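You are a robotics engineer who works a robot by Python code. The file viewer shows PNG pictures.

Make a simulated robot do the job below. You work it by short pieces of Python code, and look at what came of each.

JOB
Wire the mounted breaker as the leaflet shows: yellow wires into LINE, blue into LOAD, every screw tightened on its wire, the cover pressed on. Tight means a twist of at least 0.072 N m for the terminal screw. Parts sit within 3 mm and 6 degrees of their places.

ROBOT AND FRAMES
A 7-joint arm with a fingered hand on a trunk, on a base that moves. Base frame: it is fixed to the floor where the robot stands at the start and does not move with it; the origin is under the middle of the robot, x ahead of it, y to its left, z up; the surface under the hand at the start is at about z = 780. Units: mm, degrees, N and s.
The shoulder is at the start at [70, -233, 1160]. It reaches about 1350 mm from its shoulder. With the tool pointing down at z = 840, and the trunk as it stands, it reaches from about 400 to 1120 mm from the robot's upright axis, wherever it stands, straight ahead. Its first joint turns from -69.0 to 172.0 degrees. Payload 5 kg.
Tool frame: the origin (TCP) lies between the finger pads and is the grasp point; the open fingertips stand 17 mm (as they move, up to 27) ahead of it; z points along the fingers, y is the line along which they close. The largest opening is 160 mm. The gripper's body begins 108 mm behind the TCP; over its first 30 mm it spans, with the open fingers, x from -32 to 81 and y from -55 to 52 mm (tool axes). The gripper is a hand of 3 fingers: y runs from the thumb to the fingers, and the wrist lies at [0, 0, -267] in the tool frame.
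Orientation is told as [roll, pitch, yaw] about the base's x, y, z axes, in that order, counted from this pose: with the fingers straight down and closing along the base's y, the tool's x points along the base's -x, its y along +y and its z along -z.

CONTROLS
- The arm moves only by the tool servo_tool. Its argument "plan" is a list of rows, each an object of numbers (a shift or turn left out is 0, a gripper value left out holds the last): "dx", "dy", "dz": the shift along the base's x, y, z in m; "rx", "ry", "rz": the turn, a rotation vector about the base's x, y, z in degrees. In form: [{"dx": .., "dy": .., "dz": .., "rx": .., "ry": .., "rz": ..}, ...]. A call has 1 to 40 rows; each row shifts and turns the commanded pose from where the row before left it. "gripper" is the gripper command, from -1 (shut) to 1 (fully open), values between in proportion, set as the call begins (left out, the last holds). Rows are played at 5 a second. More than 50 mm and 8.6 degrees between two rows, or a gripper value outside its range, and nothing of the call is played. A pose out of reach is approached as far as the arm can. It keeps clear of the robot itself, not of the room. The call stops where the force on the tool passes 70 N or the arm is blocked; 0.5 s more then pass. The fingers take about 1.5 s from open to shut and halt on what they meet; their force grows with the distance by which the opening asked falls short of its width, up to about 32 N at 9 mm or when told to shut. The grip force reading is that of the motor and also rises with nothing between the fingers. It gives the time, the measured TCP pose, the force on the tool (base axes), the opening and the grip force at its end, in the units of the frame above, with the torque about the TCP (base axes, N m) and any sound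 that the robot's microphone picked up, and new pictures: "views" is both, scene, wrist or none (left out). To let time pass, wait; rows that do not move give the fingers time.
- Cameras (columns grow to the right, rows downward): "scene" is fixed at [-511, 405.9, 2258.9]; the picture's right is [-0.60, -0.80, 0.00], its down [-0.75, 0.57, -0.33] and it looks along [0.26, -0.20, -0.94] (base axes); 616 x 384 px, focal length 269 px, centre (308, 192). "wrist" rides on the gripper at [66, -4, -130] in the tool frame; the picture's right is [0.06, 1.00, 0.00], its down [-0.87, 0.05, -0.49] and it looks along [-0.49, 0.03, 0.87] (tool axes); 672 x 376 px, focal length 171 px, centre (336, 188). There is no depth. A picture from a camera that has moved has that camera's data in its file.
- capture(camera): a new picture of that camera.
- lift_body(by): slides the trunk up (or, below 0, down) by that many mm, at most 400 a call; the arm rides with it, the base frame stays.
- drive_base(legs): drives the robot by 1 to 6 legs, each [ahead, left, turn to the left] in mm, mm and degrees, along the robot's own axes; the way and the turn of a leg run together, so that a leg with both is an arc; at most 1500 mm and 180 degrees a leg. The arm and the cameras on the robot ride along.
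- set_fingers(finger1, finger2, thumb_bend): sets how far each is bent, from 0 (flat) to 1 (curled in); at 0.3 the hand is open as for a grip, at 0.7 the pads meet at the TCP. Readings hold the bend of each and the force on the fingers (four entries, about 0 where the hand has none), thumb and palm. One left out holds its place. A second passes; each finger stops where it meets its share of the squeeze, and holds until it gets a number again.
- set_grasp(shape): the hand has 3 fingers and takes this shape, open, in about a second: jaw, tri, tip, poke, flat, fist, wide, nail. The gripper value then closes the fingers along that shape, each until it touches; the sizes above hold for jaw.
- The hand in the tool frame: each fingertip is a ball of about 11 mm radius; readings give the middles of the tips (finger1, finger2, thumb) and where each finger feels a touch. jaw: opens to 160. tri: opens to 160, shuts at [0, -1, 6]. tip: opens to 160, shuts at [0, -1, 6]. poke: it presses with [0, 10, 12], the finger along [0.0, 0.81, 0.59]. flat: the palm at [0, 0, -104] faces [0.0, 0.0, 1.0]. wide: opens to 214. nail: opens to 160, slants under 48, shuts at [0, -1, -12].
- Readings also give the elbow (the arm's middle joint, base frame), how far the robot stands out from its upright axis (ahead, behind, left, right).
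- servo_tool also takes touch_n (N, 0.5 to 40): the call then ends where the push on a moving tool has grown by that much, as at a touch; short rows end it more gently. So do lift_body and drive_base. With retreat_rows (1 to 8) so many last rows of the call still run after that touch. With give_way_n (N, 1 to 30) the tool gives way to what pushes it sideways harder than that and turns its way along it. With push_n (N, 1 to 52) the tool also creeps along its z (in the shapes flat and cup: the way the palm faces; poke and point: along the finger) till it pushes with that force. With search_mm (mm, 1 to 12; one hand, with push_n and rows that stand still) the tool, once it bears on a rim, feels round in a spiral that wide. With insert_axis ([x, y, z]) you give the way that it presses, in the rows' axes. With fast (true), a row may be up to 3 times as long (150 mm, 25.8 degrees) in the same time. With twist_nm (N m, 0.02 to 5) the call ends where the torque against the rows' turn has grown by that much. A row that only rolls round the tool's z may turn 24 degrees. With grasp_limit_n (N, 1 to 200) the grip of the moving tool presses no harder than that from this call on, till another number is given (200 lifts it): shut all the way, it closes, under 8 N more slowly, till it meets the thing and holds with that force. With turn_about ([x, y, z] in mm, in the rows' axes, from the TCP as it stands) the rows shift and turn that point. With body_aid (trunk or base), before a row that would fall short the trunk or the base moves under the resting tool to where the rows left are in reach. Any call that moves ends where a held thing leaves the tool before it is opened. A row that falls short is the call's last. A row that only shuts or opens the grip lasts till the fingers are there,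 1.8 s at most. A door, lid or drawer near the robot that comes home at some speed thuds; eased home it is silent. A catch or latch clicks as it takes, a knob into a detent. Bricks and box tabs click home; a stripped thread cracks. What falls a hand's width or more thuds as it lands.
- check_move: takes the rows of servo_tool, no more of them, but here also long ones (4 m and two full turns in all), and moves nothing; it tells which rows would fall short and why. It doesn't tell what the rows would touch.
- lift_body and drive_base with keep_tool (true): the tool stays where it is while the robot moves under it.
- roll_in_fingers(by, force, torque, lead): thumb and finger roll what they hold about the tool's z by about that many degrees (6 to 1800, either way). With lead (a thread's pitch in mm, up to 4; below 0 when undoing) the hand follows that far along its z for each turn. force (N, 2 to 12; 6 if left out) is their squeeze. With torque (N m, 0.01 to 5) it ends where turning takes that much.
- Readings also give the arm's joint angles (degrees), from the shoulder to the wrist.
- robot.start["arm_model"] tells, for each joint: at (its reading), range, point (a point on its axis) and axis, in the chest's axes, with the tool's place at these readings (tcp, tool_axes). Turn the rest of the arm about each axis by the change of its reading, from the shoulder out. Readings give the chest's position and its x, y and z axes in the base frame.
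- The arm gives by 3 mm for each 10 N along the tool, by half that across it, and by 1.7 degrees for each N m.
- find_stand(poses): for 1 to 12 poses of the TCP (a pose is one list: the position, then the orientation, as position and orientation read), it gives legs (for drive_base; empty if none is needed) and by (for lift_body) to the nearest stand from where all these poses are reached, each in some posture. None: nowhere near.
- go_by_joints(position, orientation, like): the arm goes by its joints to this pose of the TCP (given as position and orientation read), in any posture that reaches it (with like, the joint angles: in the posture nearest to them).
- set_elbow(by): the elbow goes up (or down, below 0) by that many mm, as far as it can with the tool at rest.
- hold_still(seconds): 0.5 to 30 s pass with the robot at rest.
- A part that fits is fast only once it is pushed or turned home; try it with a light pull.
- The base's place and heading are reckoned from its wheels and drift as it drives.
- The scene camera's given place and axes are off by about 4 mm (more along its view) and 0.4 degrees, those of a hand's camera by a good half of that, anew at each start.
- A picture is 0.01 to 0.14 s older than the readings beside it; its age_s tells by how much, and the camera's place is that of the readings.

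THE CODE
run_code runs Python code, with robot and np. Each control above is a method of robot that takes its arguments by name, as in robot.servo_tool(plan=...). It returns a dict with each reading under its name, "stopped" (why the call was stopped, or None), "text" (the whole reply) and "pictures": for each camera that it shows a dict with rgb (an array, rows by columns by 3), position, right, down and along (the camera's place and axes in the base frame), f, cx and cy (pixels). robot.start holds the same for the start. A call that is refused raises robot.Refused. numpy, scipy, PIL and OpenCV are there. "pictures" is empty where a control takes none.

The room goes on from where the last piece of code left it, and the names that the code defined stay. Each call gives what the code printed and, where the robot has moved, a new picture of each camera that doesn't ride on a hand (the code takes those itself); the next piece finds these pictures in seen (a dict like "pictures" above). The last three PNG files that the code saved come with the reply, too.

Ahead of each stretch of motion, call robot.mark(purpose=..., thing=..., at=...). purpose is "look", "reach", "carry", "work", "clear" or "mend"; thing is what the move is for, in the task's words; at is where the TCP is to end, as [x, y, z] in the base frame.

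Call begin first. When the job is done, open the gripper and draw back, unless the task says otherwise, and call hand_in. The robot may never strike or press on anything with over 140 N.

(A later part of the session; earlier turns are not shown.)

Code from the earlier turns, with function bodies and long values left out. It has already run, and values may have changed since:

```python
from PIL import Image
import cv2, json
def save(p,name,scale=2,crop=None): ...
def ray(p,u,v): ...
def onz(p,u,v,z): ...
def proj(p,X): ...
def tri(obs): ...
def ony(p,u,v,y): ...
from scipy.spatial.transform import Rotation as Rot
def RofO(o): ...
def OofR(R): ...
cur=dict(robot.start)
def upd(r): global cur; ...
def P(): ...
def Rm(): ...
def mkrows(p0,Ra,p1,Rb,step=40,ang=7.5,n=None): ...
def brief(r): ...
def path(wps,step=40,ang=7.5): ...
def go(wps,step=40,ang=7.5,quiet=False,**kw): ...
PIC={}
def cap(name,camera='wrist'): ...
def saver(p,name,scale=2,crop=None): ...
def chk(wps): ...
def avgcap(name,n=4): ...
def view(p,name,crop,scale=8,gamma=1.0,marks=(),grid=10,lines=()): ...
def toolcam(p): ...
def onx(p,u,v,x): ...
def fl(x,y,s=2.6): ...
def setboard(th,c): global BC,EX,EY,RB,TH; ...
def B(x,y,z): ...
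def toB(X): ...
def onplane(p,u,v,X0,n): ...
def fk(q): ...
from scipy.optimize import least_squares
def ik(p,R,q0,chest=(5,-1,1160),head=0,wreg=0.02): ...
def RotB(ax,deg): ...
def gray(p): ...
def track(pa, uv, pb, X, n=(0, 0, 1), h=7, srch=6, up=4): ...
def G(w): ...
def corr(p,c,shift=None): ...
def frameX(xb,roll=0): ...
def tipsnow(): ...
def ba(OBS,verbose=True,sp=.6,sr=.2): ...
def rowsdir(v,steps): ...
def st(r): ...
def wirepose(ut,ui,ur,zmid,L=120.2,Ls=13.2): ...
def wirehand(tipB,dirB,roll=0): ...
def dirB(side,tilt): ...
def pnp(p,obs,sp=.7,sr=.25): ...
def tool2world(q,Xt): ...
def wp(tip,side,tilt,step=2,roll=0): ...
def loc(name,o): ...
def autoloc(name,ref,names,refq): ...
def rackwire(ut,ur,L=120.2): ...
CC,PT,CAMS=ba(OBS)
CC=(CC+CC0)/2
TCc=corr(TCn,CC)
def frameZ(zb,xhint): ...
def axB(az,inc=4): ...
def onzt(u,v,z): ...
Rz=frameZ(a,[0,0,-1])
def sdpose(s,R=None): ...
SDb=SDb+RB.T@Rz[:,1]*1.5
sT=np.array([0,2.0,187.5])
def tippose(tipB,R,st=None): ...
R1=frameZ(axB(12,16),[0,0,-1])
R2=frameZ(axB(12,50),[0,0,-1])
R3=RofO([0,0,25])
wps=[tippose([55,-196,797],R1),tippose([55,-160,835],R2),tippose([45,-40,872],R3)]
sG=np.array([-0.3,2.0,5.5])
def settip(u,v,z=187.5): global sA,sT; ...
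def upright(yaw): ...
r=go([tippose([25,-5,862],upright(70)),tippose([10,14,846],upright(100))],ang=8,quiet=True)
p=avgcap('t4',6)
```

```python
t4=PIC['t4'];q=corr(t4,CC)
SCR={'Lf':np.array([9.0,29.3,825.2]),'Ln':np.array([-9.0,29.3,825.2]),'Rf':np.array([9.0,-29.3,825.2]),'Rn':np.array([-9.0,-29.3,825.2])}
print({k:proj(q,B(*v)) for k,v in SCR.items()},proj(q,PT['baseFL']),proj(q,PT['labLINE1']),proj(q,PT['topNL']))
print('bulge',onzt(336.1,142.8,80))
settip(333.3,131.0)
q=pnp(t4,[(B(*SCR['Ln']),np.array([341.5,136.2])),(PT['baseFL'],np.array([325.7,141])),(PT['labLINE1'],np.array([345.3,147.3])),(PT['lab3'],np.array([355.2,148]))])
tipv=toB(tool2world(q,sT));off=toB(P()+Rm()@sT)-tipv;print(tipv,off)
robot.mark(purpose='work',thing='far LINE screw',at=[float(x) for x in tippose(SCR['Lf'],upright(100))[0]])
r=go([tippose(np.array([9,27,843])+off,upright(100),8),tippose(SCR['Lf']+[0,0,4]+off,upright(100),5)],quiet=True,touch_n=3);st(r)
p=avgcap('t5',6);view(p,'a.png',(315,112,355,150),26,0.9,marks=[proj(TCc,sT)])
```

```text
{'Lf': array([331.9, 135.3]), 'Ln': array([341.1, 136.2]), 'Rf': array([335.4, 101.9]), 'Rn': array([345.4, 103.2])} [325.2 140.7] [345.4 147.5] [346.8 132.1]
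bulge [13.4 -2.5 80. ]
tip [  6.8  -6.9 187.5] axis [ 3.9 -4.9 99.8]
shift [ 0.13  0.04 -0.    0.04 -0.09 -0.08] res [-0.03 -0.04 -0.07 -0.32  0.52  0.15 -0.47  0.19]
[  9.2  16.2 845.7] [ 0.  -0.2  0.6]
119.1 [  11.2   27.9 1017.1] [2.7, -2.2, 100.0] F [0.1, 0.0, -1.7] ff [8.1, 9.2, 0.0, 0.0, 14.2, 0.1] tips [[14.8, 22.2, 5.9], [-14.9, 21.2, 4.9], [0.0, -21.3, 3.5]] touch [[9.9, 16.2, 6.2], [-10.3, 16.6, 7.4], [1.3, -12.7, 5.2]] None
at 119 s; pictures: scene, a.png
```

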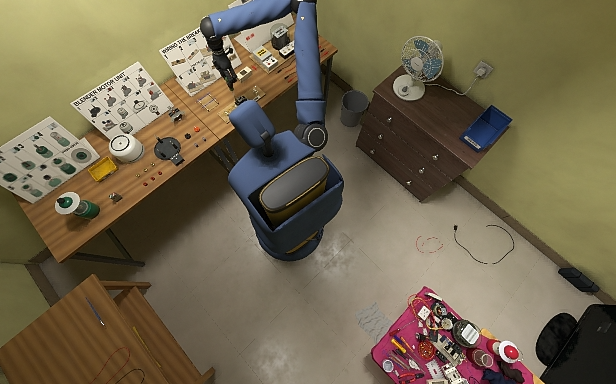

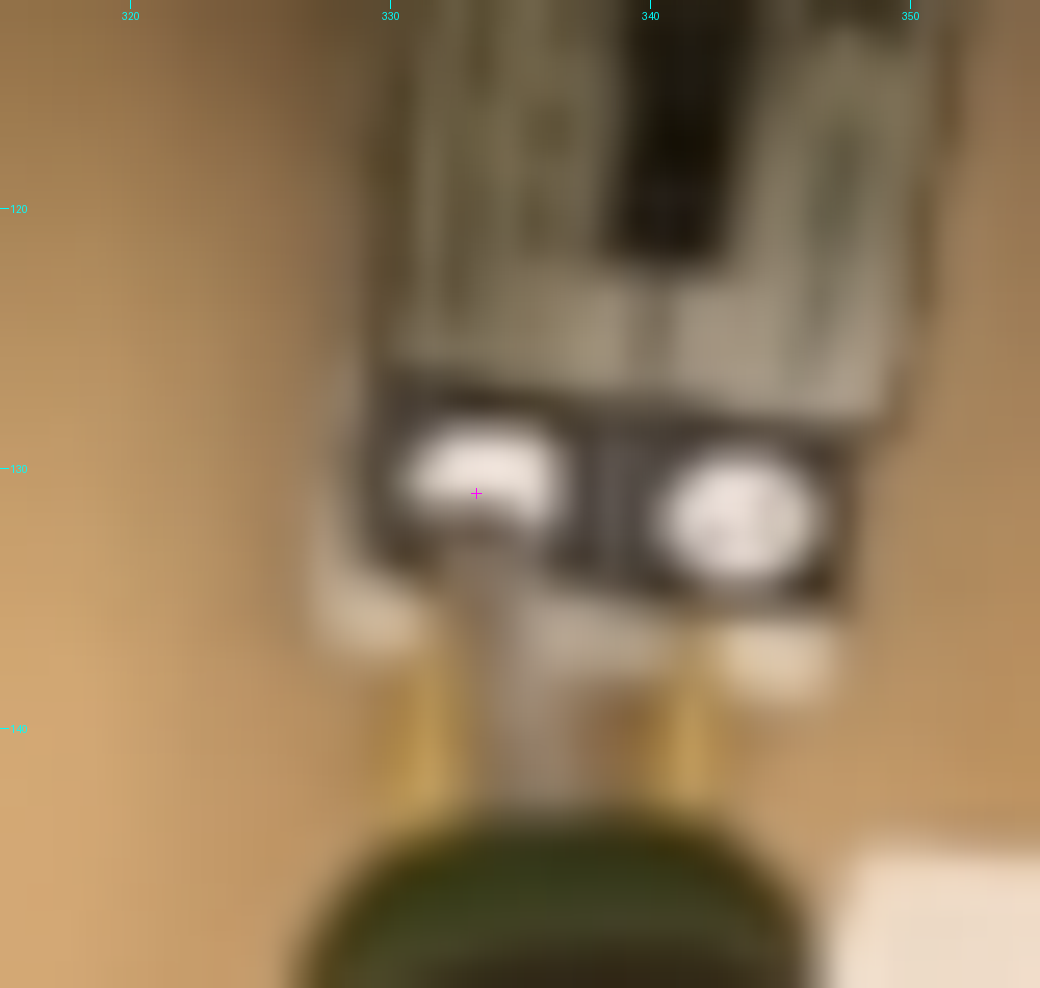

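```python
np.set_printoptions(linewidth=200)
for n in('t5','t4','t3'):
    g=gray(PIC[n]);print(n,'cols 328..347, rows 126..141');print(np.c_[np.arange(126,142),g[126:142,328:348]].round().astype(int))
```

```text
t5 cols 328..347, rows 126..141
[[126 105  68  59  67  67  75  90  97 108 120 123 109 110 128 135 142 141 129 133 146]
 [127 106  68  54  56  48  45  51  54  60  72  78  78  79  89 104 123 128 128 136 141]
 [128  98  68  61  84 115 123 120 103  62  54  62  58  55  51  57  69  74  78  84  88]
 [129  90  66  84 145 199 214 212 186 110  62  71  67  61  76 111 121 110  76  54  65]
 [130  93  67 106 175 208 214 218 206 126  65  74  66  83 144 199 209 186 137  79  73]
 [131 101  69  83 119 131 131 152 177 117  65  74  68 117 192 218 218 194 180 113  75]
 [132 107  69  60  73  85  84  97 114  81  59  71  66 116 182 194 209 194 179 110  77]
 [133 123  86  59  67  93  98 100  94  64  53  65  57  77 132 180 202 185 132  71  79]
 [134 152 138 111  90  98 102 110 114  95  83  75  61  51  73 112 122 108  68  47  82]
 [135 167 171 159 127 105  99 114 136 143 139 124 110  94  88  99 108 109 101  96  97]
 [136 158 167 162 136 113 104 116 141 155 154 149 145 132 124 144 174 180 174 158 132]
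 [137 136 137 133 128 115 108 119 136 146 142 141 141 133 129 149 180 190 189 171 142]
 [138 127 118 117 126 116 110 120 130 126 116 108 106 111 126 134 155 168 173 160 140]
 [139 126 117 116 128 115 109 118 125 118 104  93  89 105 130 123 126 135 141 142 137]
 [140 125 117 119 131 115 105 110 117 115 101  94  93 109 134 124 120 127 135 138 138]
 [141 126 119 123 137 119 104 105 113 115 103  96  98 114 136 127 125 134 140 142 141]]
t4 cols 328..347, rows 126..141
[[126  74  90 119 114 130 127 123 127  83  38  25  23  70 140 182 178 154 165 181 164]
 [127  82 111 133 120 138 143 142 141 117 100  86  87 109 157 187 179 156 174 186 163]
 [128  96 140 151 127 145 156 159 168 177 172 149 159 167 181 190 178 163 187 191 154]
 [129 106 159 161 135 137 152 168 183 194 181 161 187 196 194 191 174 167 195 191 139]
 [130 101 154 165 138 112 125 159 185 191 171 161 193 202 196 188 168 172 201 195 134]
 [131  77 108 124 114 105 112 140 172 178 166 165 189 197 195 190 175 181 209 200 133]
 [132  70  60  72  88 106 113 113 112 112 113 118 135 152 165 173 172 180 199 188 130]
 [133  79  78 115 126 115 110 104  83  64  65  71  73  96 134 139 114 106 121 129 124]
 [134  84 117 195 198 137 102  98  81  61  56  61  79 142 198 197 140  67  68 114 130]
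 [135  86 117 200 212 143  94  90  79  69  63  83 144 204 233 233 198 110  77 125 137]
 [136  89  76 152 196 142  93  87  80  78  72 109 182 222 235 233 198 111  83 129 137]
 [137  90  62 113 170 133  92  84  76  74  64  79 142 200 220 202 141  72  89 132 139]
 [138 132 118 108 122 112  90  79  80  96  85  61  79 141 176 137  72  52  94 134 140]
 [139 178 165 144 132 125  95  72  98 148 150 118  93 119 137 118 100 102 120 138 141]
 [140 172 162 152 144 135  95  67  96 156 180 158 124 148 175 175 165 156 148 143 141]
 [141 133 133 143 135 123  88  65  75 115 148 144 119 147 177 181 175 167 153 145 143]]
t3 cols 328..347, rows 126..141
[[126  81  83  85  87  87  88  90  98 111 120 125 129 130 131 132 134 137 140 141 142]
 [127  83  86  88  91  90  88  86  88  93 102 113 122 127 131 134 136 139 140 141 141]
 [128  84  88  90  92  91  90  90  92  94  96 100 104 113 124 130 136 139 140 140 141]
 [129  84  88  92  92  89  89  89  96  98  99  99  99 102 108 114 125 132 136 139 141]
 [130  83  86  89  86  85  87  89  96 102 102 103 103 104 105 108 110 111 117 130 137]
 [131  82  84  83  80  86  91  92  95 102 105 105 105 107 108 110 109 106 107 116 124]
 [132  84  85  83  84  92  98 102 100 103 106 108 107 109 110 111 111 112 113 114 115]
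 [133  85  87  88  91  96 100 104 102 102 106 108 108 109 110 113 114 115 117 118 118]
 [134  85  87  89  93  93  95 101 103 101 103 106 108 109 111 114 116 119 121 121 121]
 [135  86  87  89  91  88  89  96 102 101 103 107 108 109 111 115 118 121 122 122 123]
 [136  87  88  89  90  86  88  96 103 105 107 108 108 109 112 114 116 118 120 121 124]
 [137  93  92  92  90  87  89  96 102 104 106 109 110 110 112 114 115 115 116 120 124]
 [138  98  98  97  94  89  89  94 100 101 103 107 109 110 111 113 114 115 116 119 124]
 [139 103 103 102  99  91  88  90  97 102 102 105 106 108 109 112 112 115 118 121 124]
 [140 107 107 105 104  94  86  86  93 102 104 104 106 108 107 109 111 114 118 121 124]
 [141 110 109 109 109 101  88  87  93 103 106 107 108 110 110 110 111 113 117 120 122]]
at 119 s; pictures: none, as the robot has not moved
```

```python
settip(333.1,132.4)
def tipnow(): return toB(P()+Rm()@sT)
def aim(us,vs,dz):
    # shift (base frame) that puts the tip plumb over the thing seen at (us,vs), dz below the tip
    g=Rm().T@np.array([0,0,-1.]);o,d=ray(TCc,us,vs);X=o+d*((sT-o)@g+dz)/(d@g);e=Rm()@(X-sT);e[2]=0;return e
e=aim(333.75,130.95,4);print(RB.T@e,tipnow())
Rn=upright(100);pn=P()+Rm()@sT+e-Rn@sT
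rows=path([(pn,Rn,3)])+rowsdir([0,0,-1],[1.5]*8)
r=upd(robot.servo_tool(plan=rows,touch_n=2));st(r);print('tip',tipnow(),r['torque'])
p=avgcap('t6',6);view(p,'a.png',(315,112,355,150),26,0.9,marks=[proj(TCc,sT)])
```

```text
tip [  4.3  -7.2 187.5] axis [ 2.5 -5.  99.8]
[-1.1 -1.8  0. ] [  9.3  30.7 829.4]
121.2 [   9.5   29.7 1010.4] [2.8, -1.7, 99.9] F [0.4, -0.2, 1.1] ff [8.2, 9.8, 0.0, 0.1, 14.6, 0.0] tips [[14.8, 22.2, 5.9], [-14.9, 21.2, 4.9], [0.0, -21.3, 3.5]] touch [[10.1, 16.8, 6.5], [-11.2, 16.5, 6.1], [0.3, -13.0, 4.7]] stopped in row 8: the force on the tool changed by as much as was asked; the commanded pose now lies on the row's line, as far along as the tool got
tip [  7.4  30.9 822.7] [-0.01, -0.02, 0.01]
at 121 s; pictures: scene, a.png
```

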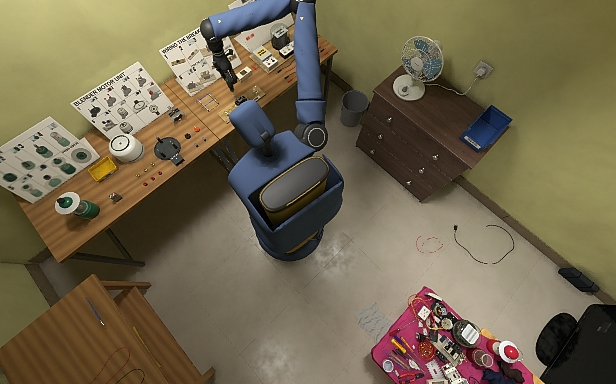

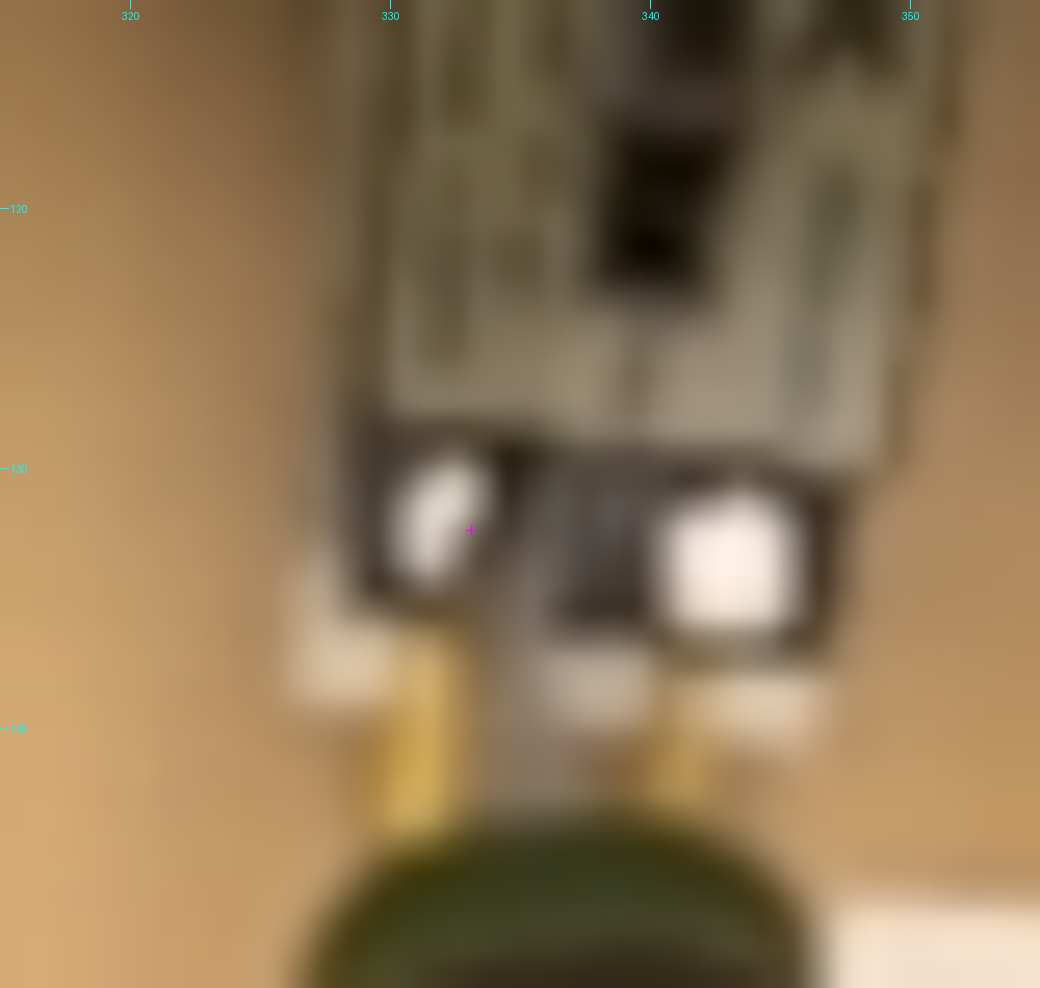

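```python
def turn(deg,step=8,twist=0.07,push=4,**kw):
    n=int(np.ceil(abs(deg)/step));rows=[dict(rz=-deg/n) for i in range(n)]
    ta=Rm()@sT
    args=dict(plan=rows,turn_about=[float(x) for x in ta],**kw)
    if twist: args['twist_nm']=twist
    if push: args['push_n']=push
    r=upd(robot.servo_tool(**args))
    print(r['clock'],'tip',tipnow(),'ori',r['orientation'],'F',r['force'],'T',r['torque'],'j7',r['joint angles'][6],'ff',r['finger forces'],r['stopped'],r.get('sound',''))
    return r
r=turn(48);r=turn(48) if r['stopped'] is None else r
print(r['text'])
p=avgcap('t7',6);view(p,'a.png',(315,112,355,150),26,0.9,marks=[proj(TCc,sT)])
```

```text
122.9 tip [  7.8  29.8 820.6] ori [2.8, -1.7, 51.7] F [1.0, 0.0, 4.8] T [-0.02, -0.04, 0.0] j7 22.6 ff [8.6, 10.0, 0.1, 0.0, 15.6, 0.1] None 
124.5 tip [  7.7  30.8 821.6] ori [3.0, -1.3, 3.7] F [0.6, -0.2, 3.4] T [-0.09, -0.05, -0.03] j7 71.3 ff [8.3, 10.4, 0.0, 0.0, 15.6, 0.1] None 
clock: 124.5
position: [630.6, 76.1, 1009.3]
orientation: [3.0, -1.3, 3.7]
force: [0.6, -0.2, 3.4]
torque: [-0.09, -0.05, -0.03]
grip_width: 25.6
gripper_force: 17.7
shape: jaw
bend: [0.65, 0.65, 0.64]
finger forces: [8.3, 10.4, 0.0, 0.0, 15.6, 0.1]
fingertips: [[14.8, 22.2, 5.9], [-14.9, 21.2, 4.9], [0.0, -21.3, 3.5]]
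touch: [[9.3, 15.8, 6.7], [-10.8, 15.7, 6.9], [1.2, -12.7, 4.4]]
joint angles: [124.0, 34.7, -110.4, 111.1, -76.7, 25.0, 71.3]
elbow: [396.1, -308.3, 1413.5]
joints allow a turn about the tool's z of: [100.0, -250.0]
trunk travel left (down, up): [-546.0, 394.0]
robot x, y, heading: [-73.9, 217.2, -0.3]
stands out: [762.0, 280.0, 280.0, 619.0]
chest position: [-74.0, 212.4, 1155.7]
chest axes: [[1.0, -0.001, -0.0041], [0.001, 1.0, 0.0036], [0.0041, -0.0036, 1.0]]
at 125 s; pictures: scene, a.png
```

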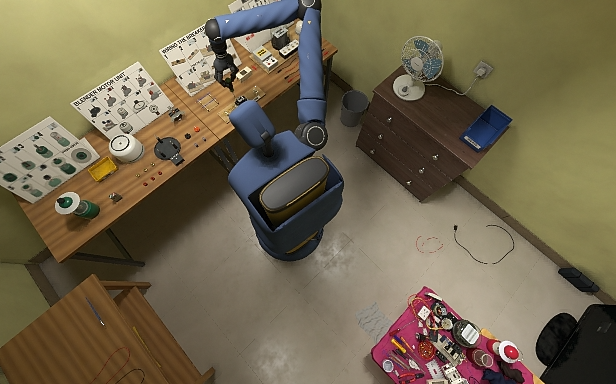

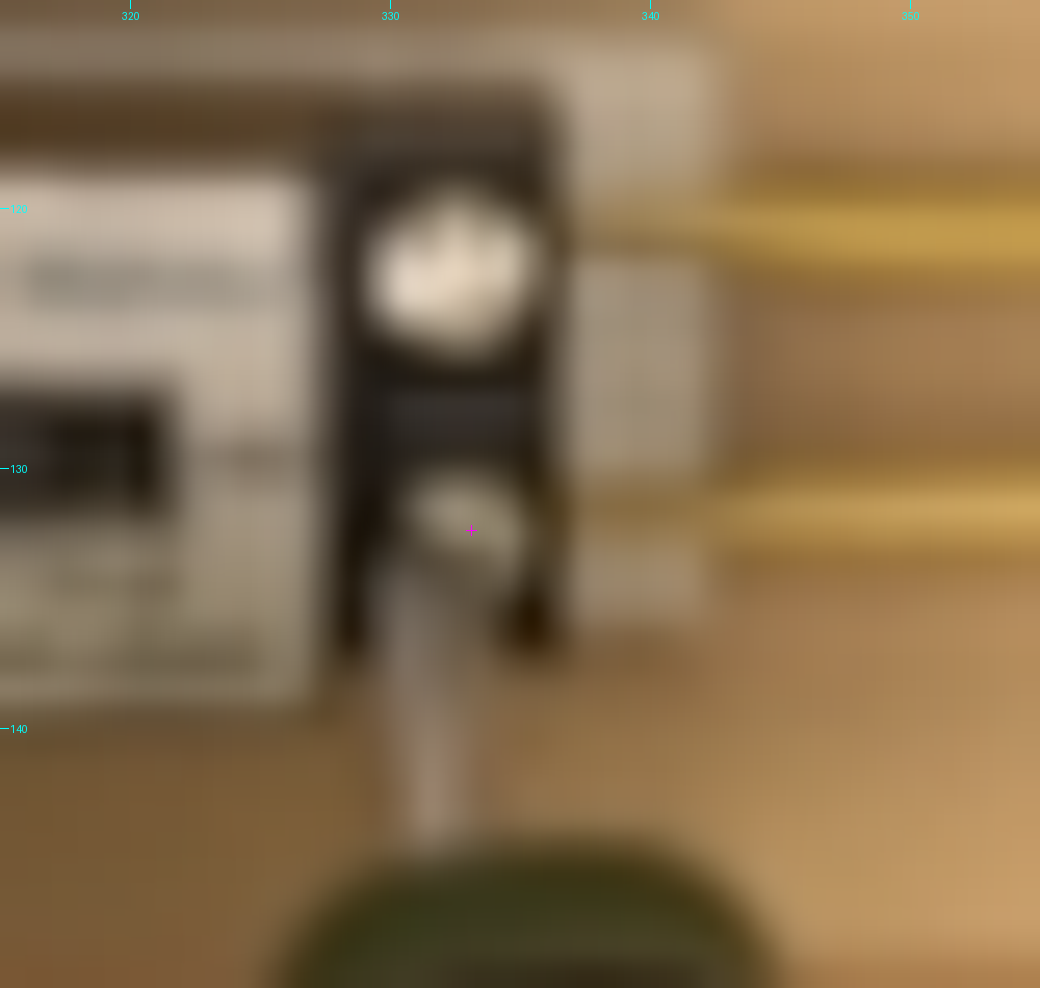

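```python
from scipy.ndimage import map_coordinates as mc, gaussian_filter as gf
def handlefit(p,show=False):
    a=np.asarray(p['rgb'],float);ch=(a[...,1]-a[...,0])/(a[...,1]+a[...,0]+10);lum=a.mean(2)
    out={}
    def edge(c,ang,r0,r1,img):
        rr=np.arange(r0,r1,0.1);u=c[0]+rr*np.sin(ang);v=c[1]-rr*np.cos(ang)
        s=mc(img,[v-.5,u-.5],order=3);g=np.abs(np.gradient(gf(s,4)));i=g.argmax();return u[i],v[i]
    pts=np.array([edge((336,152),np.radians(t),6.5,12.5,ch) for t in range(-70,71,10)])
    # hole in the butt
    sub=lum[165:178,332:352];wgt=np.clip(np.percentile(sub,30)-sub,0,None)
    V,U=np.mgrid[165:178,332:352]+.5
    return pts,np.array([(wgt*U).sum(),(wgt*V).sum()])/wgt.sum()
ref,_=handlefit(PIC['t4'])
def bulgeshift(p):
    pts,h=handlefit(p);ang=np.radians(np.arange(-70,71,10));tan=np.gradient(ref,axis=0);n=np.c_[tan[:,1],-tan[:,0]];n/=np.linalg.norm(n,axis=1)[:,None]
    b=((pts-ref)*n).sum(1);s=least_squares(lambda x:n@x-b,[0,0],loss='soft_l1',f_scale=.2);return s.x,h
with np.printoptions(precision=2):
    for n in('t3','t4','t5','t6','t7'): print(n,*bulgeshift(PIC[n]))
ims=[]
for n in('t5','t6','t7'):
    view(PIC[n],n+'.png',(315,115,370,215),9,0.6)
    ims.append(np.array(Image.open(n+'.png')))
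Image.fromarray(np.hstack(ims)).save('a.png')
for n in('t6','t7'):
    g=gray(PIC[n]);print(n,'cols 326..345');print(np.c_[np.arange(119,144),g[119:144,326:346]].round().astype(int))
```

```text
t3 [0.   0.21] [342.72 170.42]
t4 [0. 0.] [343.17 170.29]
t5 [0.15 0.37] [343.03 170.18]
t6 [0.34 0.46] [343.   170.14]
t7 [-1.01  1.31] [344.22 169.3 ]
t6 cols 326..345
[[119  88  84  78  62  73  78  72  82  83  73  73  59  30  14  14  16  37  69  90  93]
 [120  91  88  80  61  74  76  74  83  81  78  85  62  26  12  16  25  52  80  96  96]
 [121  94  90  81  62  76  73  68  78  71  71  85  63  25   7   7  24  61  91 102  97]
 [122  97  91  80  64  81  73  69  81  73  72  83  61  32  24  21  30  65 100 110 100]
 [123  99  88  76  66  90  78  71  88  85  83  89  77  66  58  55  57  78 109 119 107]
 [124 100  87  72  68  95  82  76  94  97  97 101 103 100  86  86  94 103 120 124 109]
 [125 102  90  75  72  97  84  82  99 104 106 112 117 112  94 105 120 123 127 127 109]
 [126 102  91  73  72 102 100  99 107 109 111 119 124 110  92 112 128 130 130 129 111]
 [127 102  92  67  64  96 106 105 105 105 107 119 125 109  99 121 134 136 136 132 116]
 [128 104  94  65  51  62  64  64  65  66  73  95 111 106 104 122 129 130 131 128 122]
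 [129 106  98  65  50  56  74  94  61  29  39  61  72  71  69  77  79  82  85  90 107]
 [130 106 100  69  53  84 145 175 109  36  49  67  62  64  64  60  52  66  90  71  64]
 [131 107 100  73  60 123 198 196 115  47  63  75  67  74  71  84 119 148 175 141  78]
 [132 115 108  76  64 134 198 155  81  56  72  75  65  69  68 121 200 224 231 204 119]
 [133 128 130  87  59 119 173 121  67  70  85  79  63  58  61 127 216 238 238 219 129]
 [134 144 146  95  50  72 103  85  74  82  95  78  56  50  54 118 205 233 232 216 129]
 [135 149 156 120  94  75  68  72  79  89  97  69  48  46  49 104 182 212 212 193 114]
 [136 154 174 169 159 131 115  93  85  96 105  94  88  90  82  76 108 125 128 113  69]
 [137 160 182 188 179 155 150 117  95 103 119 139 147 148 138 102  95 107 122 116 108]
 [138 155 173 177 169 154 155 123 102 108 121 145 161 164 153 126 138 160 180 185 179]
 [139 136 139 137 133 138 149 123 107 110 116 132 146 150 139 124 145 167 184 190 185]
 [140 128 123 114 114 133 146 122 106 106 109 111 109 109 105 112 134 142 151 161 164]
 [141 133 127 114 115 137 146 120 107 104 106 105  96  89  92 114 130 122 120 131 143]
 [142 136 131 119 121 145 146 117 103 101 102 101  94  85  90 113 124 117 118 129 137]
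 [143 139 135 125 123 139 130  95  76  74  72  69  63  58  61  75  89 103 117 133 140]]
t7 cols 326..345
[[119 127  71  42  30  43  68  88  73  48  38  75 121 128 126 128 127 116 105 102 101]
 [120 138  74  39  55  90 118 149 125 106  66  65 105 112 114 118 121 122 123 124 126]
 [121 134  70  40  96 152 162 187 169 167 105  62  96 101  99 102 103 101 104 109 116]
 [122 129  70  42 119 195 201 205 190 178 106  75 123 130 124 124 119  99  90  92  94]
 [123 137  78  42 112 188 197 185 162 139  79  76 129 135 130 130 125 104  91  91  93]
 [124 143  81  35  64 115 136 144 129  89  45  73 125 132 130 131 126 106  93  95  99]
 [125 141  79  33  25  39  60  78  73  44  29  76 127 134 133 135 130 107  93  95 100]
 [126 139  77  33  22  22  24  27  27  26  29  77 128 134 130 134 130 105  91  93  98]
 [127 135  76  31  26  37  40  41  42  40  38  77 126 130 127 128 125 101  88  89  93]
 [128 122  70  28  24  33  36  38  38  35  33  74 125 132 128 129 123  98  84  85  88]
 [129 105  63  26  21  28  35  38  37  31  27  70 121 128 124 124 117  92  79  82  85]
 [130 112  67  26  20  39  67  81  75  53  29  58 102 107 104 105 102  88  85  93 100]
 [131 126  72  22  17  53 101 125 114  91  46  50  90  94  94  96 100 103 110 119 125]
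 [132 125  71  18  20  47  83 110 114 111  63  56 100 106 105 108 109 105 106 111 114]
 [133 121  67  18  35  56  63  74  83  92  54  62 111 118 118 122 120 101  92  94  97]
 [134 116  63  22  51  76  73  69  73  67  37  64 115 122 122 125 123 104  96  99 102]
 [135 112  61  20  57  88  85  76  66  41  19  59 105 111 110 114 115 108 104 106 109]
 [136 107  59  23  58  95  91  80  70  42  25  50  85  89  88  93 100 103 105 110 112]
 [137 101  61  44  68  99  94  85  83  66  57  65  81  84  84  88  94 101 105 109 112]
 [138  93  64  64  78  99 101  93  90  85  83  85  89  90  92  93  97 102 107 110 112]
 [139  71  63  70  80  98 108 101  94  91  90  93  95  96  98  99 102 105 109 112 114]
 [140  74  74  74  79  98 113 106  95  92  91  96  99 101 102 104 107 109 112 116 118]
 [141  79  80  77  79  97 118 108  94  94  96  99 102 103 105 106 109 112 115 118 121]
 [142  81  81  79  78  95 120 108  93  94 101 102 104 106 107 108 111 115 119 122 124]
 [143  83  82  81  79  95 118 105  91  90  95  96  97 101 102 104 112 117 122 126 128]]
at 125 s; pictures: t6.png, t7.png, a.png
```

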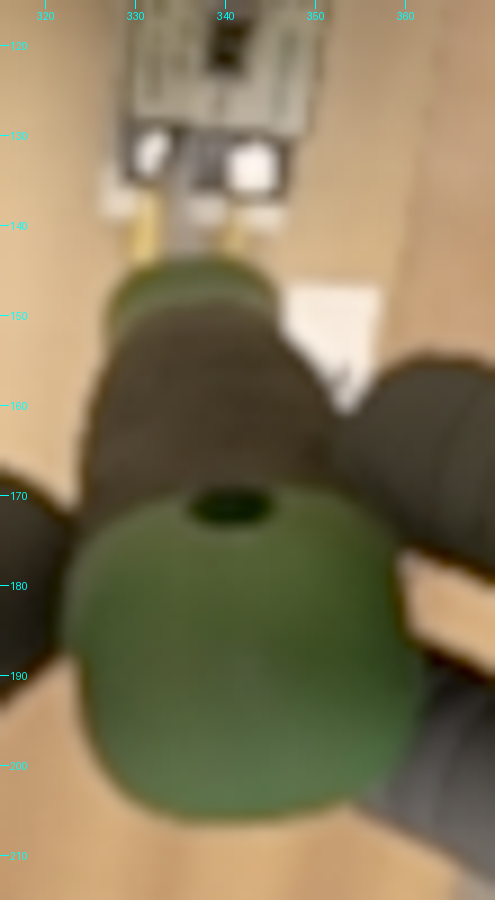

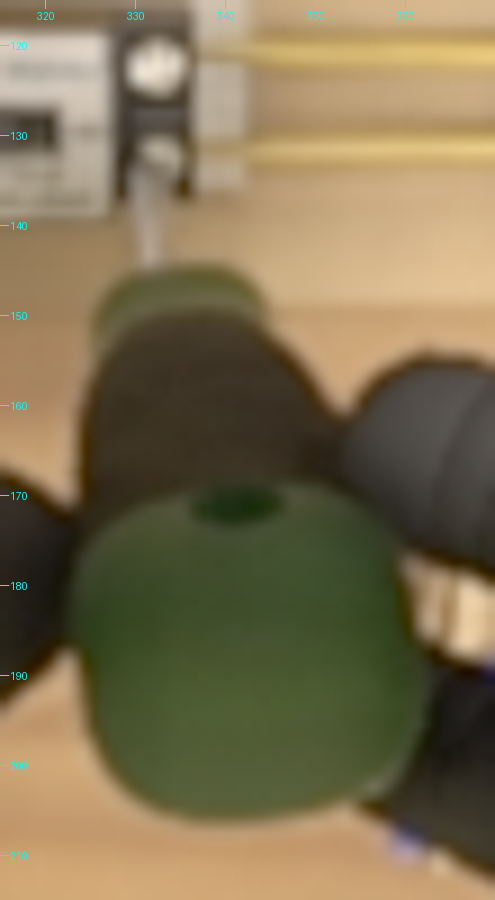

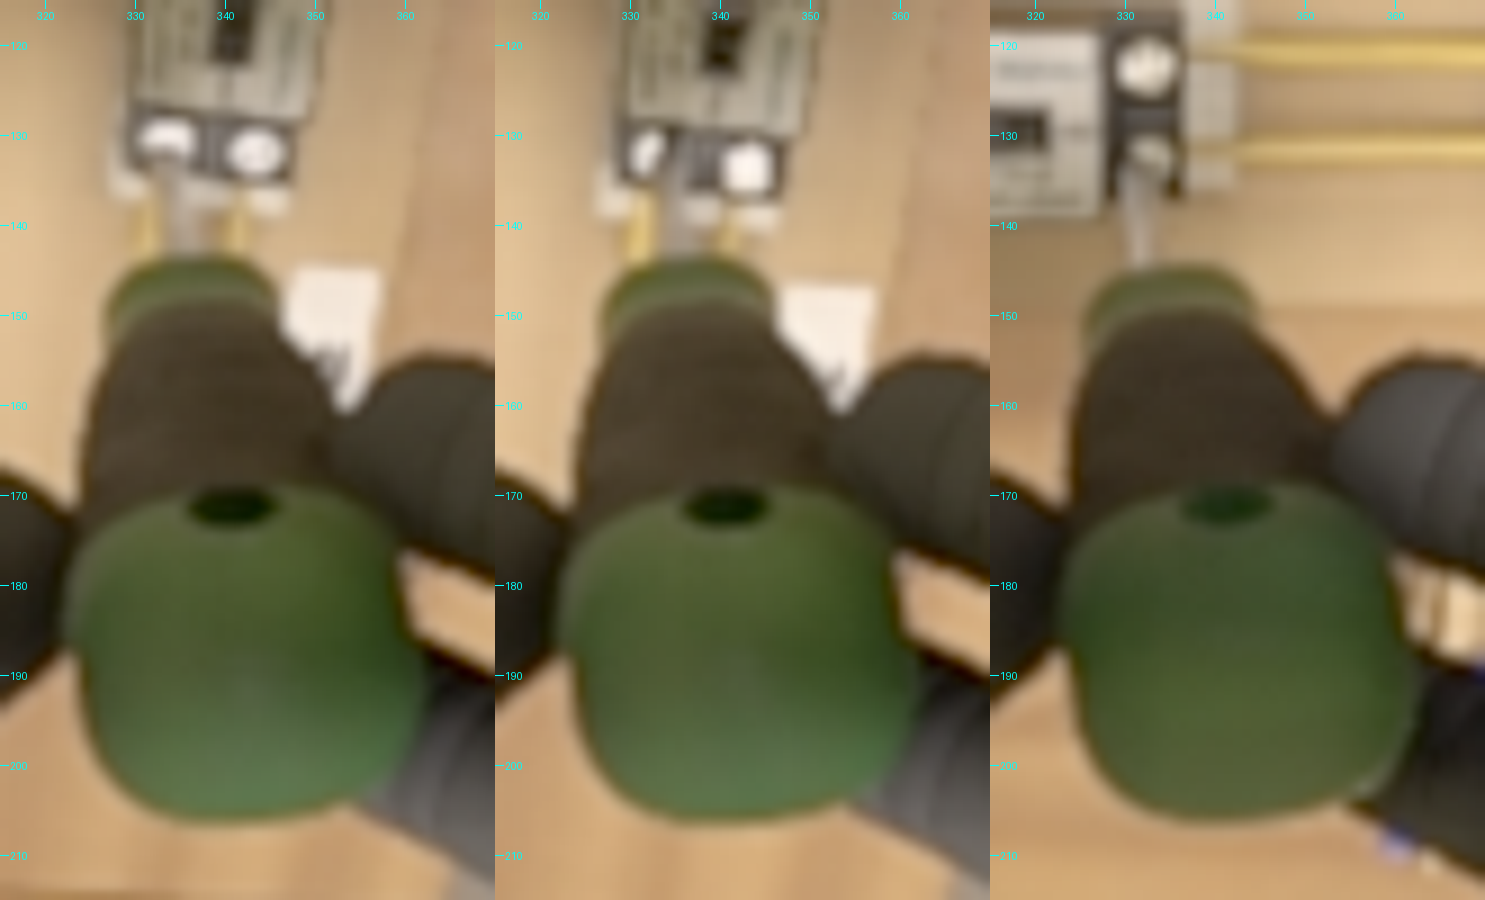

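```python
qj1=pnp(PIC['j1'],[(PT[k],np.array(uv)) for k,uv in [('baseFL',(305.8,110)),('baseNL',(358,114.5)),('labLINE1',(363.8,129.5)),('lab3',(389.6,131.7)),('scrLf',(303.8,86.4)),('scrLn',(334.6,88.5))]])
qi4=pnp(PIC['i4'],[(PT[k],np.array(uv)) for k,uv in [('baseFL',(325.8,139)),('baseNL',(376,142.3)),('labLINE1',(378,155.3)),('scrLf',(343.3,118)),('scrLn',(372.8,120.2)),('bsFL',(304.5,230)),('bsNL',(375.5,233.7))]])
for nm,a,b,c in [('labF',(276.3,65.8),(330.6,99.8),(339,37.7)),('labN',(345.4,68.2),(396.7,104.8),(396.7,42.2)),('shF',(294.3,99),(329.3,129),(336,76)),('shN',(350,103.4),(382.8,133.3),(384.5,80))]:
    X,e=tri([(qj1,*a),(qi4,*b),(CAMS['r8'],*c)]);print(nm,toB(X),e)
print(toB(onz(qj1,298,44,835.5)),toB(onz(qj1,318.3,44.7,835.5)))
q=corr(PIC['s3'],CC)
view(q,'a.png',(430,65,550,215),9,0.7,marks=[B(x,y,835.5) for x in(-17,17) for y in(-19,19)]+[B(*v) for v in SCR.values()]+[B(x,-49.3,797) for x in(-20.3,20.3)])
```

```text
shift [ 0.17 -0.76  0.34 -0.08 -0.01  0.1 ] res [ 0.05  0.31 -0.16 -0.44  0.16  0.08  0.13  0.11 -0.18  0.    0.01 -0.13]
shift [ 0.36 -0.08  0.33 -0.01 -0.12  0.16] res [-0.17 -0.05 -0.03 -0.44  0.05 -0.   -0.3   0.06  0.28  0.15  0.04  0.17  0.07 -0.03]
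labF [ 16.7  19.3 839.2] [array([-0.3, -0.3]), array([ 0.2, -0.3]), array([0. , 0.5])]
labN [-17.   19.1 839. ] [array([-0.4, -0.3]), array([ 0.3, -0.4]), array([-0.1,  0.7])]
shF [ 17.2  36.7 822.5] [array([-0.2, -0.2]), array([-0.1, -0.1]), array([0.2, 0.3])]
shN [-17.7  36.9 822.2] [array([-0.2, -0.1]), array([ 0.3, -0.2]), array([-0.1,  0.4])]
[  5.9  11.1 835.5] [ -3.7  11.2 835.5]
at 125 s; pictures: a.png
```

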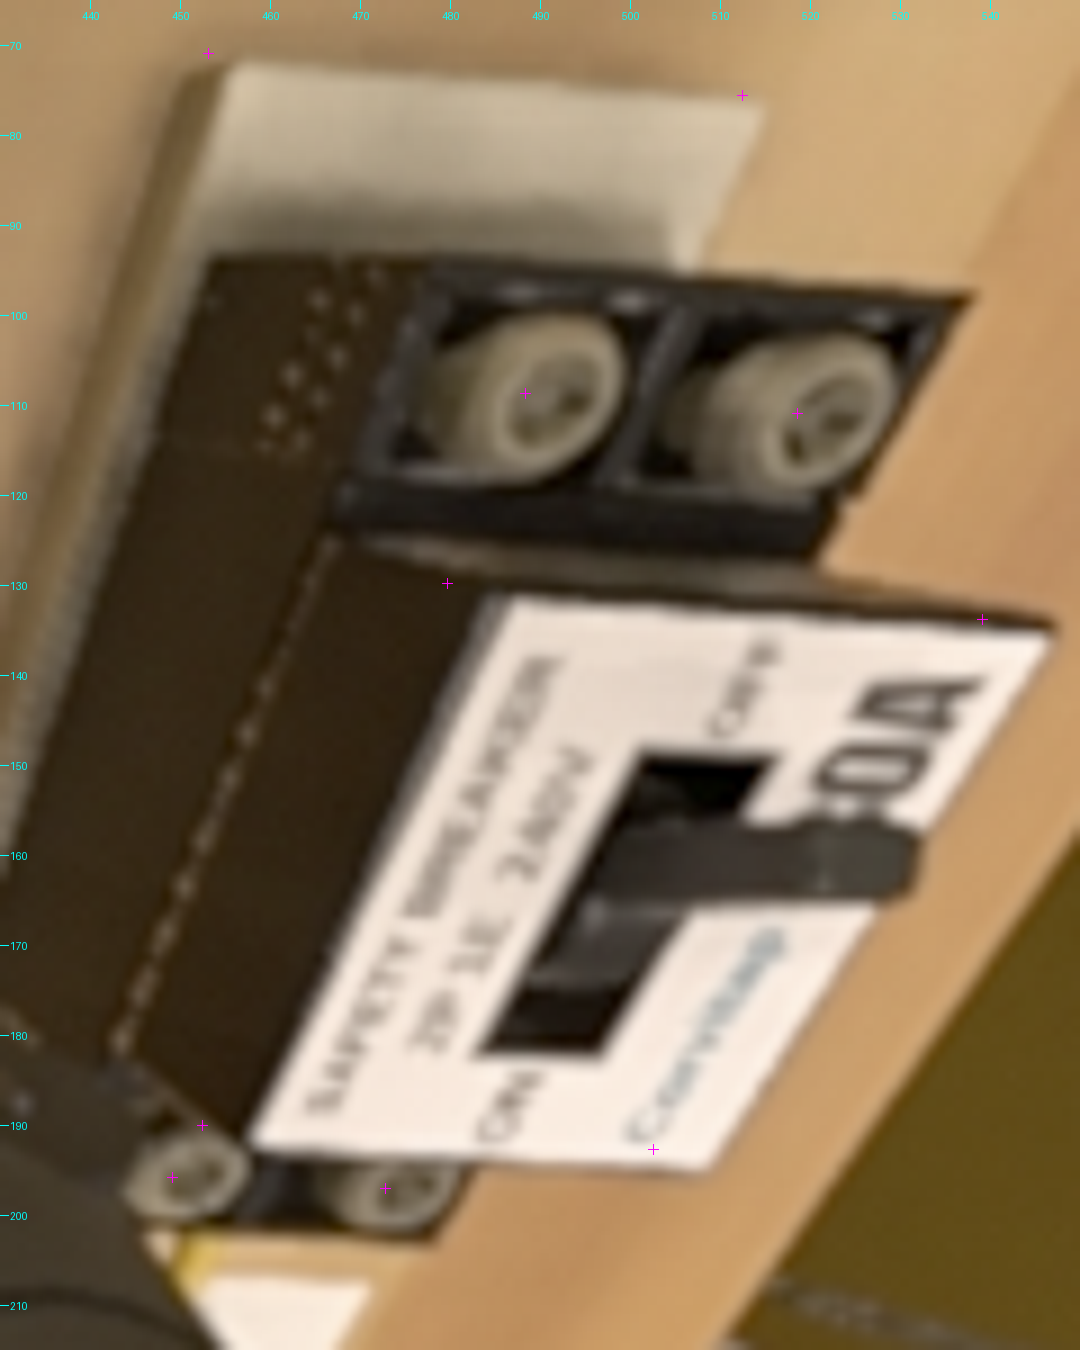

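```python
def boxpts(x0,x1,y0,y1,z0,z1): return [B(x,y,z) for x in(x0,x1) for y in(y0,y1) for z in(z0,z1)]
def disc(c,r,z0,z1): return [B(c[0]+r*np.cos(t),c[1]+r*np.sin(t),z) for t in np.linspace(0,6.28,20) for z in(z0,z1)]
def model():
    L=[(1,boxpts(-20.3,20.3,-49.3,49.3,790,797))]
    for x in(-9,9): L.append((2,boxpts(x-2.2,x+2.2,37,145,807.5,807.5)))
    if globals().get('BLUE'): 
        for x in(-9,9): L.append((10,boxpts(x-2.2,x+2.2,-145,-37,807.5,807.5)))
    L.append((3,boxpts(-17.5,17.5,-36.8,36.8,797,822.4)))
    for i,(k,c) in enumerate(SCR.items()): L.append((4+i,disc(c,4.4,c[2]-1,c[2])))
    L.append((3,boxpts(-17.5,17.5,-20,20,822,839)));L.append((8,boxpts(-16.85,16.85,-19.2,19.2,839,839)));L.append((3,boxpts(-4.7,4.7,-11,11,839,839)))
    return L
def register(p,half=34,skip=None,show=None):
    q=corr(p,CC);c=proj(q,B(0,0,825));u0,v0=int(c[0])-half,int(c[1])-half;S=8
    img=gray(p)[v0:v0+2*half,u0:u0+2*half]
    lab=np.zeros((2*half*S,2*half*S),np.uint8)
    for i,pts in model():
        uv=np.array([proj(q,X) for X in pts]);h=cv2.convexHull(np.round(((uv-[u0,v0])*S-.5)*16).astype(np.int32));cv2.fillConvexPoly(lab,h,i,shift=4)
    ids=[i for i in np.unique(lab)];lay=[gf((lab==i).astype('f4'),0.62*S) for i in ids]
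    V,U=np.mgrid[0:2*half,0:2*half]+.5
    near=gf(((lab!=0)&(lab!=2)&(lab!=10)).astype('f4'),2*S)[S//2::S,S//2::S]>0.1
    ap=apex(p);Ua,Va=U+u0,V+v0
    m=near&(Va<141)&~((np.abs(Ua-ap[0]-0.12*(Va-ap[1]))<3.6)&(Va>ap[1]-3.2))
    def A(d): return np.stack([mc(l,[(V[m]-d[1])*S-.5,(U[m]-d[0])*S-.5],order=1,mode='nearest') for l in lay],1)
    def f(d):
        a=A(d);a=np.c_[a,a[:,[0]]*(U[m][:,None]-half)/half,a[:,[0]]*(V[m][:,None]-half)/half];w_=np.linalg.lstsq(a,img[m],rcond=None)[0];return (a@w_-img[m])/20
    best=min([(np.sum(f([i,j])**2),i,j) for i in(-2,-1,0,1,2) for j in(-2,-1,0,1,2)])
    s=least_squares(f,[best[1]+.01,best[2]+.01],diff_step=None,x_scale=1,loss='soft_l1',jac=lambda d:np.stack([(f(d+e)-f(d-e))/0.2 for e in np.eye(2)*.1],1))
    return q,s.x
AP0=np.array([333.0,130.2])
def apex(p): return AP0+1.7*bulgeshift(p)[0]
def where(p,k,quiet=False):
    q,d=register(p);ap=apex(p);Xt=onzt(*ap,sT[2]);o,dr=ray(q,*(ap-d));dist=np.linalg.norm(Xt-TCc['position']);X=toB(o+dr*dist)
    if not quiet:
        with np.printoptions(precision=2): print('reg',d,'apex',ap,'screw px',proj(q,B(*SCR[k]))+d,'tip',X,'err',(X-SCR[k])[:2])
    return X,Xt
for n in('t4','t5','t6','t7'): where(PIC[n],'Lf')
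```

```text
reg [0.6  0.25] apex [333.  130.2] screw px [332.5  135.55] tip [ 10.34  14.43 845.49] err [  1.34 -14.87]
reg [0.84 0.19] apex [333.26 130.83] screw px [333.81 131.02] tip [ 10.15  28.27 828.56] err [ 1.15 -1.03]
reg [0.78 0.24] apex [333.57 130.99] screw px [333.23 132.69] tip [  8.52  27.1  821.4 ] err [-0.48 -2.2 ]
reg [0.24 0.3 ] apex [331.28 132.42] screw px [332.71 133.09] tip [  8.78  26.85 820.99] err [-0.22 -2.45]
at 125 s; pictures: none, as the robot has not moved
```

```python
robot.mark(purpose='mend',thing='far LINE screw',at=[float(x) for x in P()])
X,Xt=where(PIC['t7'],'Lf')
e=RB@np.r_[(SCR['Lf']-X)[:2],0]
r=upd(robot.servo_tool(plan=[dict(dz=0.003),dict(dz=0.003,dx=float(e[0]/1000),dy=float(e[1]/1000))]));st(r);print(r['torque'])
p=avgcap('t8',6);X,Xt=where(p,'Lf');view(p,'a.png',(315,112,355,150),26,0.9,marks=[apex(p)])
```

```text
reg [0.24 0.3 ] apex [331.28 132.42] screw px [332.71 133.09] tip [  8.78  26.85 820.99] err [-0.22 -2.45]
125.3 [   8.5   31.  1014.3] [2.9, -1.2, 3.9] F [-0.4, 0.2, 0.2] ff [8.2, 9.7, 0.0, 0.0, 14.6, 0.0] tips [[14.8, 22.2, 5.9], [-14.9, 21.2, 4.9], [0.0, -21.3, 3.5]] touch [[9.6, 15.7, 5.5], [-10.6, 16.7, 6.9], [1.7, -12.9, 5.2]] None
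[0.02, 0.0, -0.03]
reg [ 0.62 -0.35] apex [332.11 130.83] screw px [331.41 132.6 ] tip [  5.67  30.52 826.23] err [-3.33  1.22]
at 125 s; pictures: scene, a.png
```

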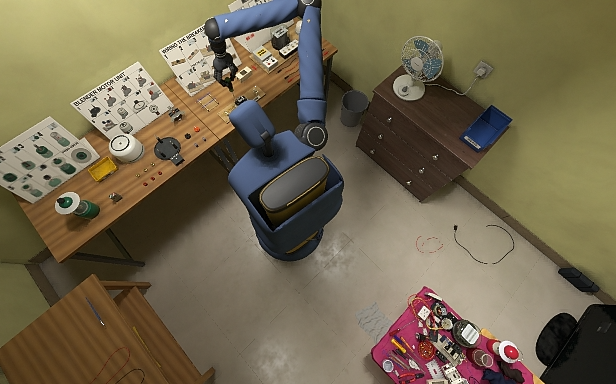

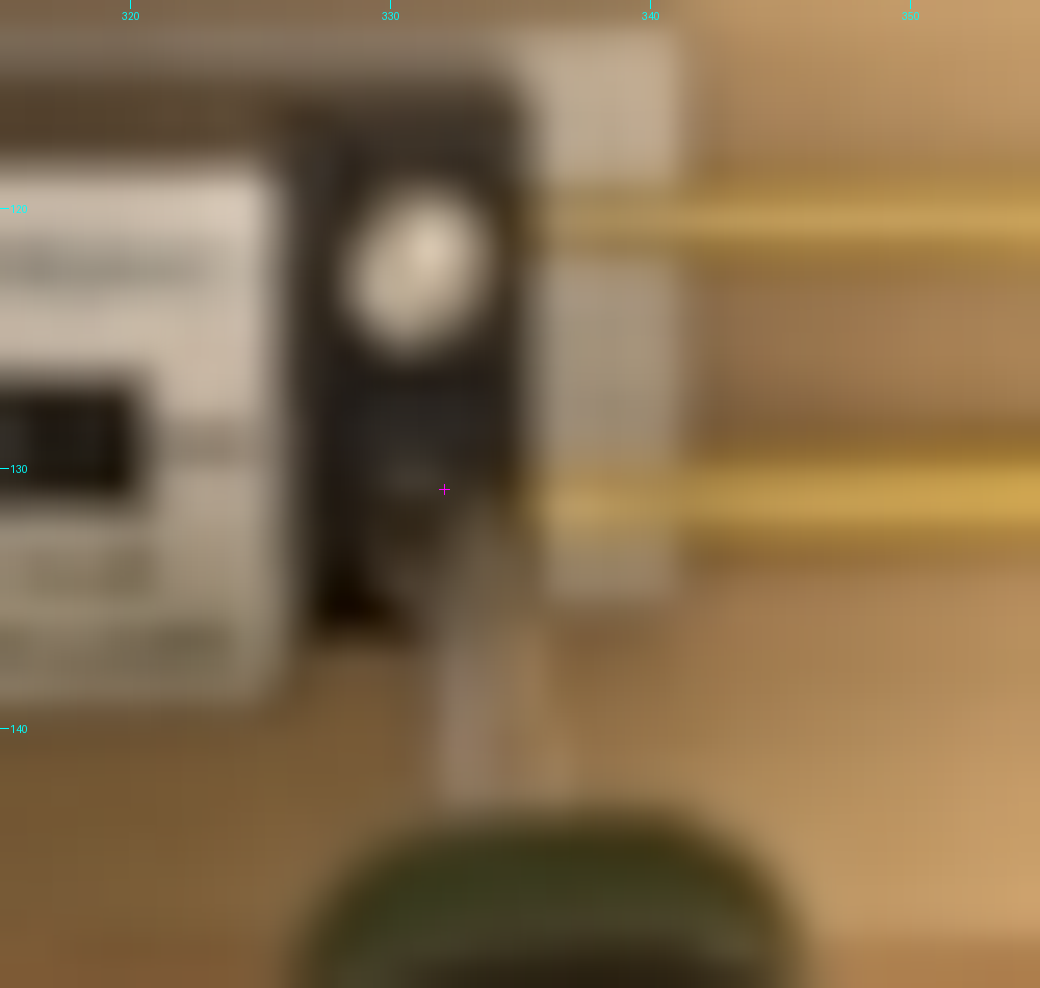

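```python
def where(p,k,ap=None,quiet=False):
    q,d=register(p);ap=apex(p) if ap is None else np.array(ap);Xt=onzt(*ap,sT[2]);o,dr=ray(q,*(ap-d));dist=np.linalg.norm(Xt-TCc['position']);X=toB(o+dr*dist)
    if not quiet:
        with np.printoptions(precision=2): print('reg',d,'apex',ap,'screw px',proj(q,B(*SCR[k]))+d,'tip',X,'err',(X-SCR[k])[:2])
    return X,Xt
APF=np.array([332.8,130.7]);settip(*APF)
def seat(k,p,yaw=None,depth=9,touch=2.5):
    X,Xt=where(p,k,APF);e=RB@np.r_[(SCR[k]-X)[:2],0]
    yaw=cur['orientation'][2] if yaw is None else yaw
    Rn=upright(yaw);pn=P()+Rm()@sT+e-Rn@sT
    rows=path([(pn,Rn,3)])+[{}]+rowsdir([0,0,-1],[1.5]*int(depth/1.5))
    r=upd(robot.servo_tool(plan=rows,touch_n=touch));print(r['clock'],'tip',tipnow(),'F',r['force'],'T',r['torque'],r['stopped']);return r
robot.mark(purpose='work',thing='far LINE screw',at=[float(x) for x in tippose(SCR['Lf'],upright(4))[0]])
r=seat('Lf',PIC['t8'],depth=12)
p=avgcap('t9',6);X,Xt=where(p,'Lf');where(p,'Lf',APF);view(p,'a.png',(315,112,355,150),26,0.9,marks=[apex(p)])
```

```text
tip [  7.2  -7.9 187.5] axis [ 4.1 -5.4 99.8]
reg [ 0.62 -0.35] apex [332.8 130.7] screw px [331.41 132.6 ] tip [  5.44  31.77 826.28] err [-3.56  2.47]
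127.7 tip [  8.6  30.1 818.1] F [0.4, -0.2, -0.1] T [-0.03, 0.0, -0.01] stopped in row 9: the force on the tool changed by as much as was asked; the commanded pose now lies on the row's line, as far along as the tool got
reg [ 1.17 -0.55] apex [332.14 130.95] screw px [333.24 131.3 ] tip [  9.96  27.5  818.62] err [ 0.96 -1.8 ]
reg [ 1.17 -0.55] apex [332.8 130.7] screw px [333.24 131.3 ] tip [  9.52  28.68 818.65] err [ 0.52 -0.62]
at 128 s; pictures: scene, a.png
```

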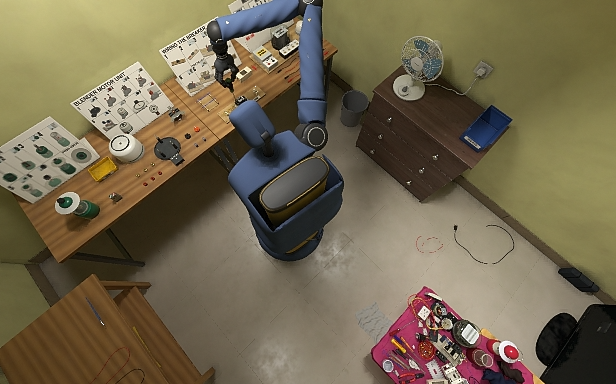

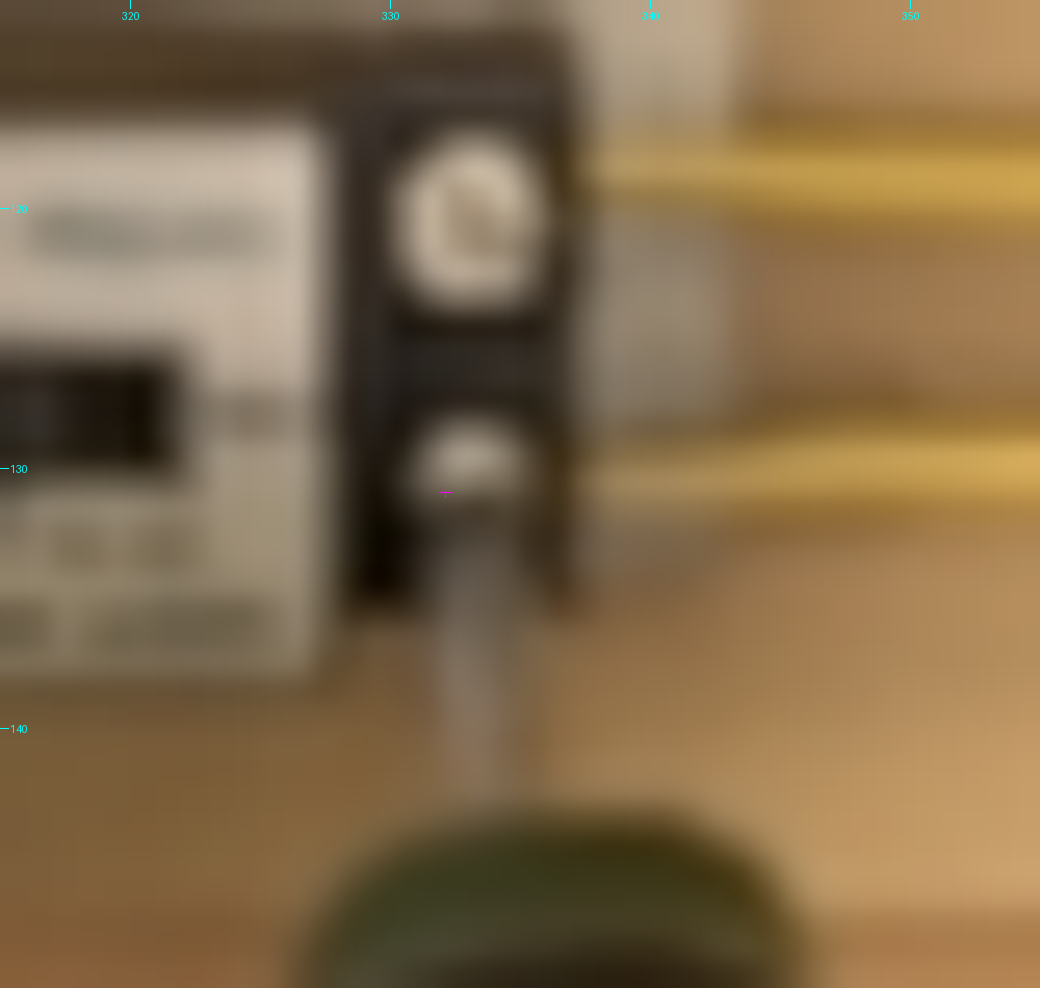

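```python
APF=np.array([333.1,131.0]);settip(*APF,184)
r=turn(92,twist=0.07,push=4)
p=avgcap('u1',6);where(p,'Lf');view(p,'a.png',(315,112,355,150),20,0.9,marks=[apex(p)])
```

```text
tip [  7.4  -7.3 184. ] axis [ 4.3 -5.2 99.8]
130.6 tip [  7.2  29.2 821.9] ori [2.9, -2.5, -88.4] F [-0.2, 0.0, 2.7] T [0.03, -0.05, 0.03] j7 164.7 ff [8.6, 10.2, 0.0, 0.0, 15.0, 0.1] None 
reg [-0.52  0.22] apex [335.18 129.87] screw px [333.15 131.7 ] tip [ 12.78  31.59 822.3 ] err [3.78 2.29]
at 131 s; pictures: scene, a.png
```

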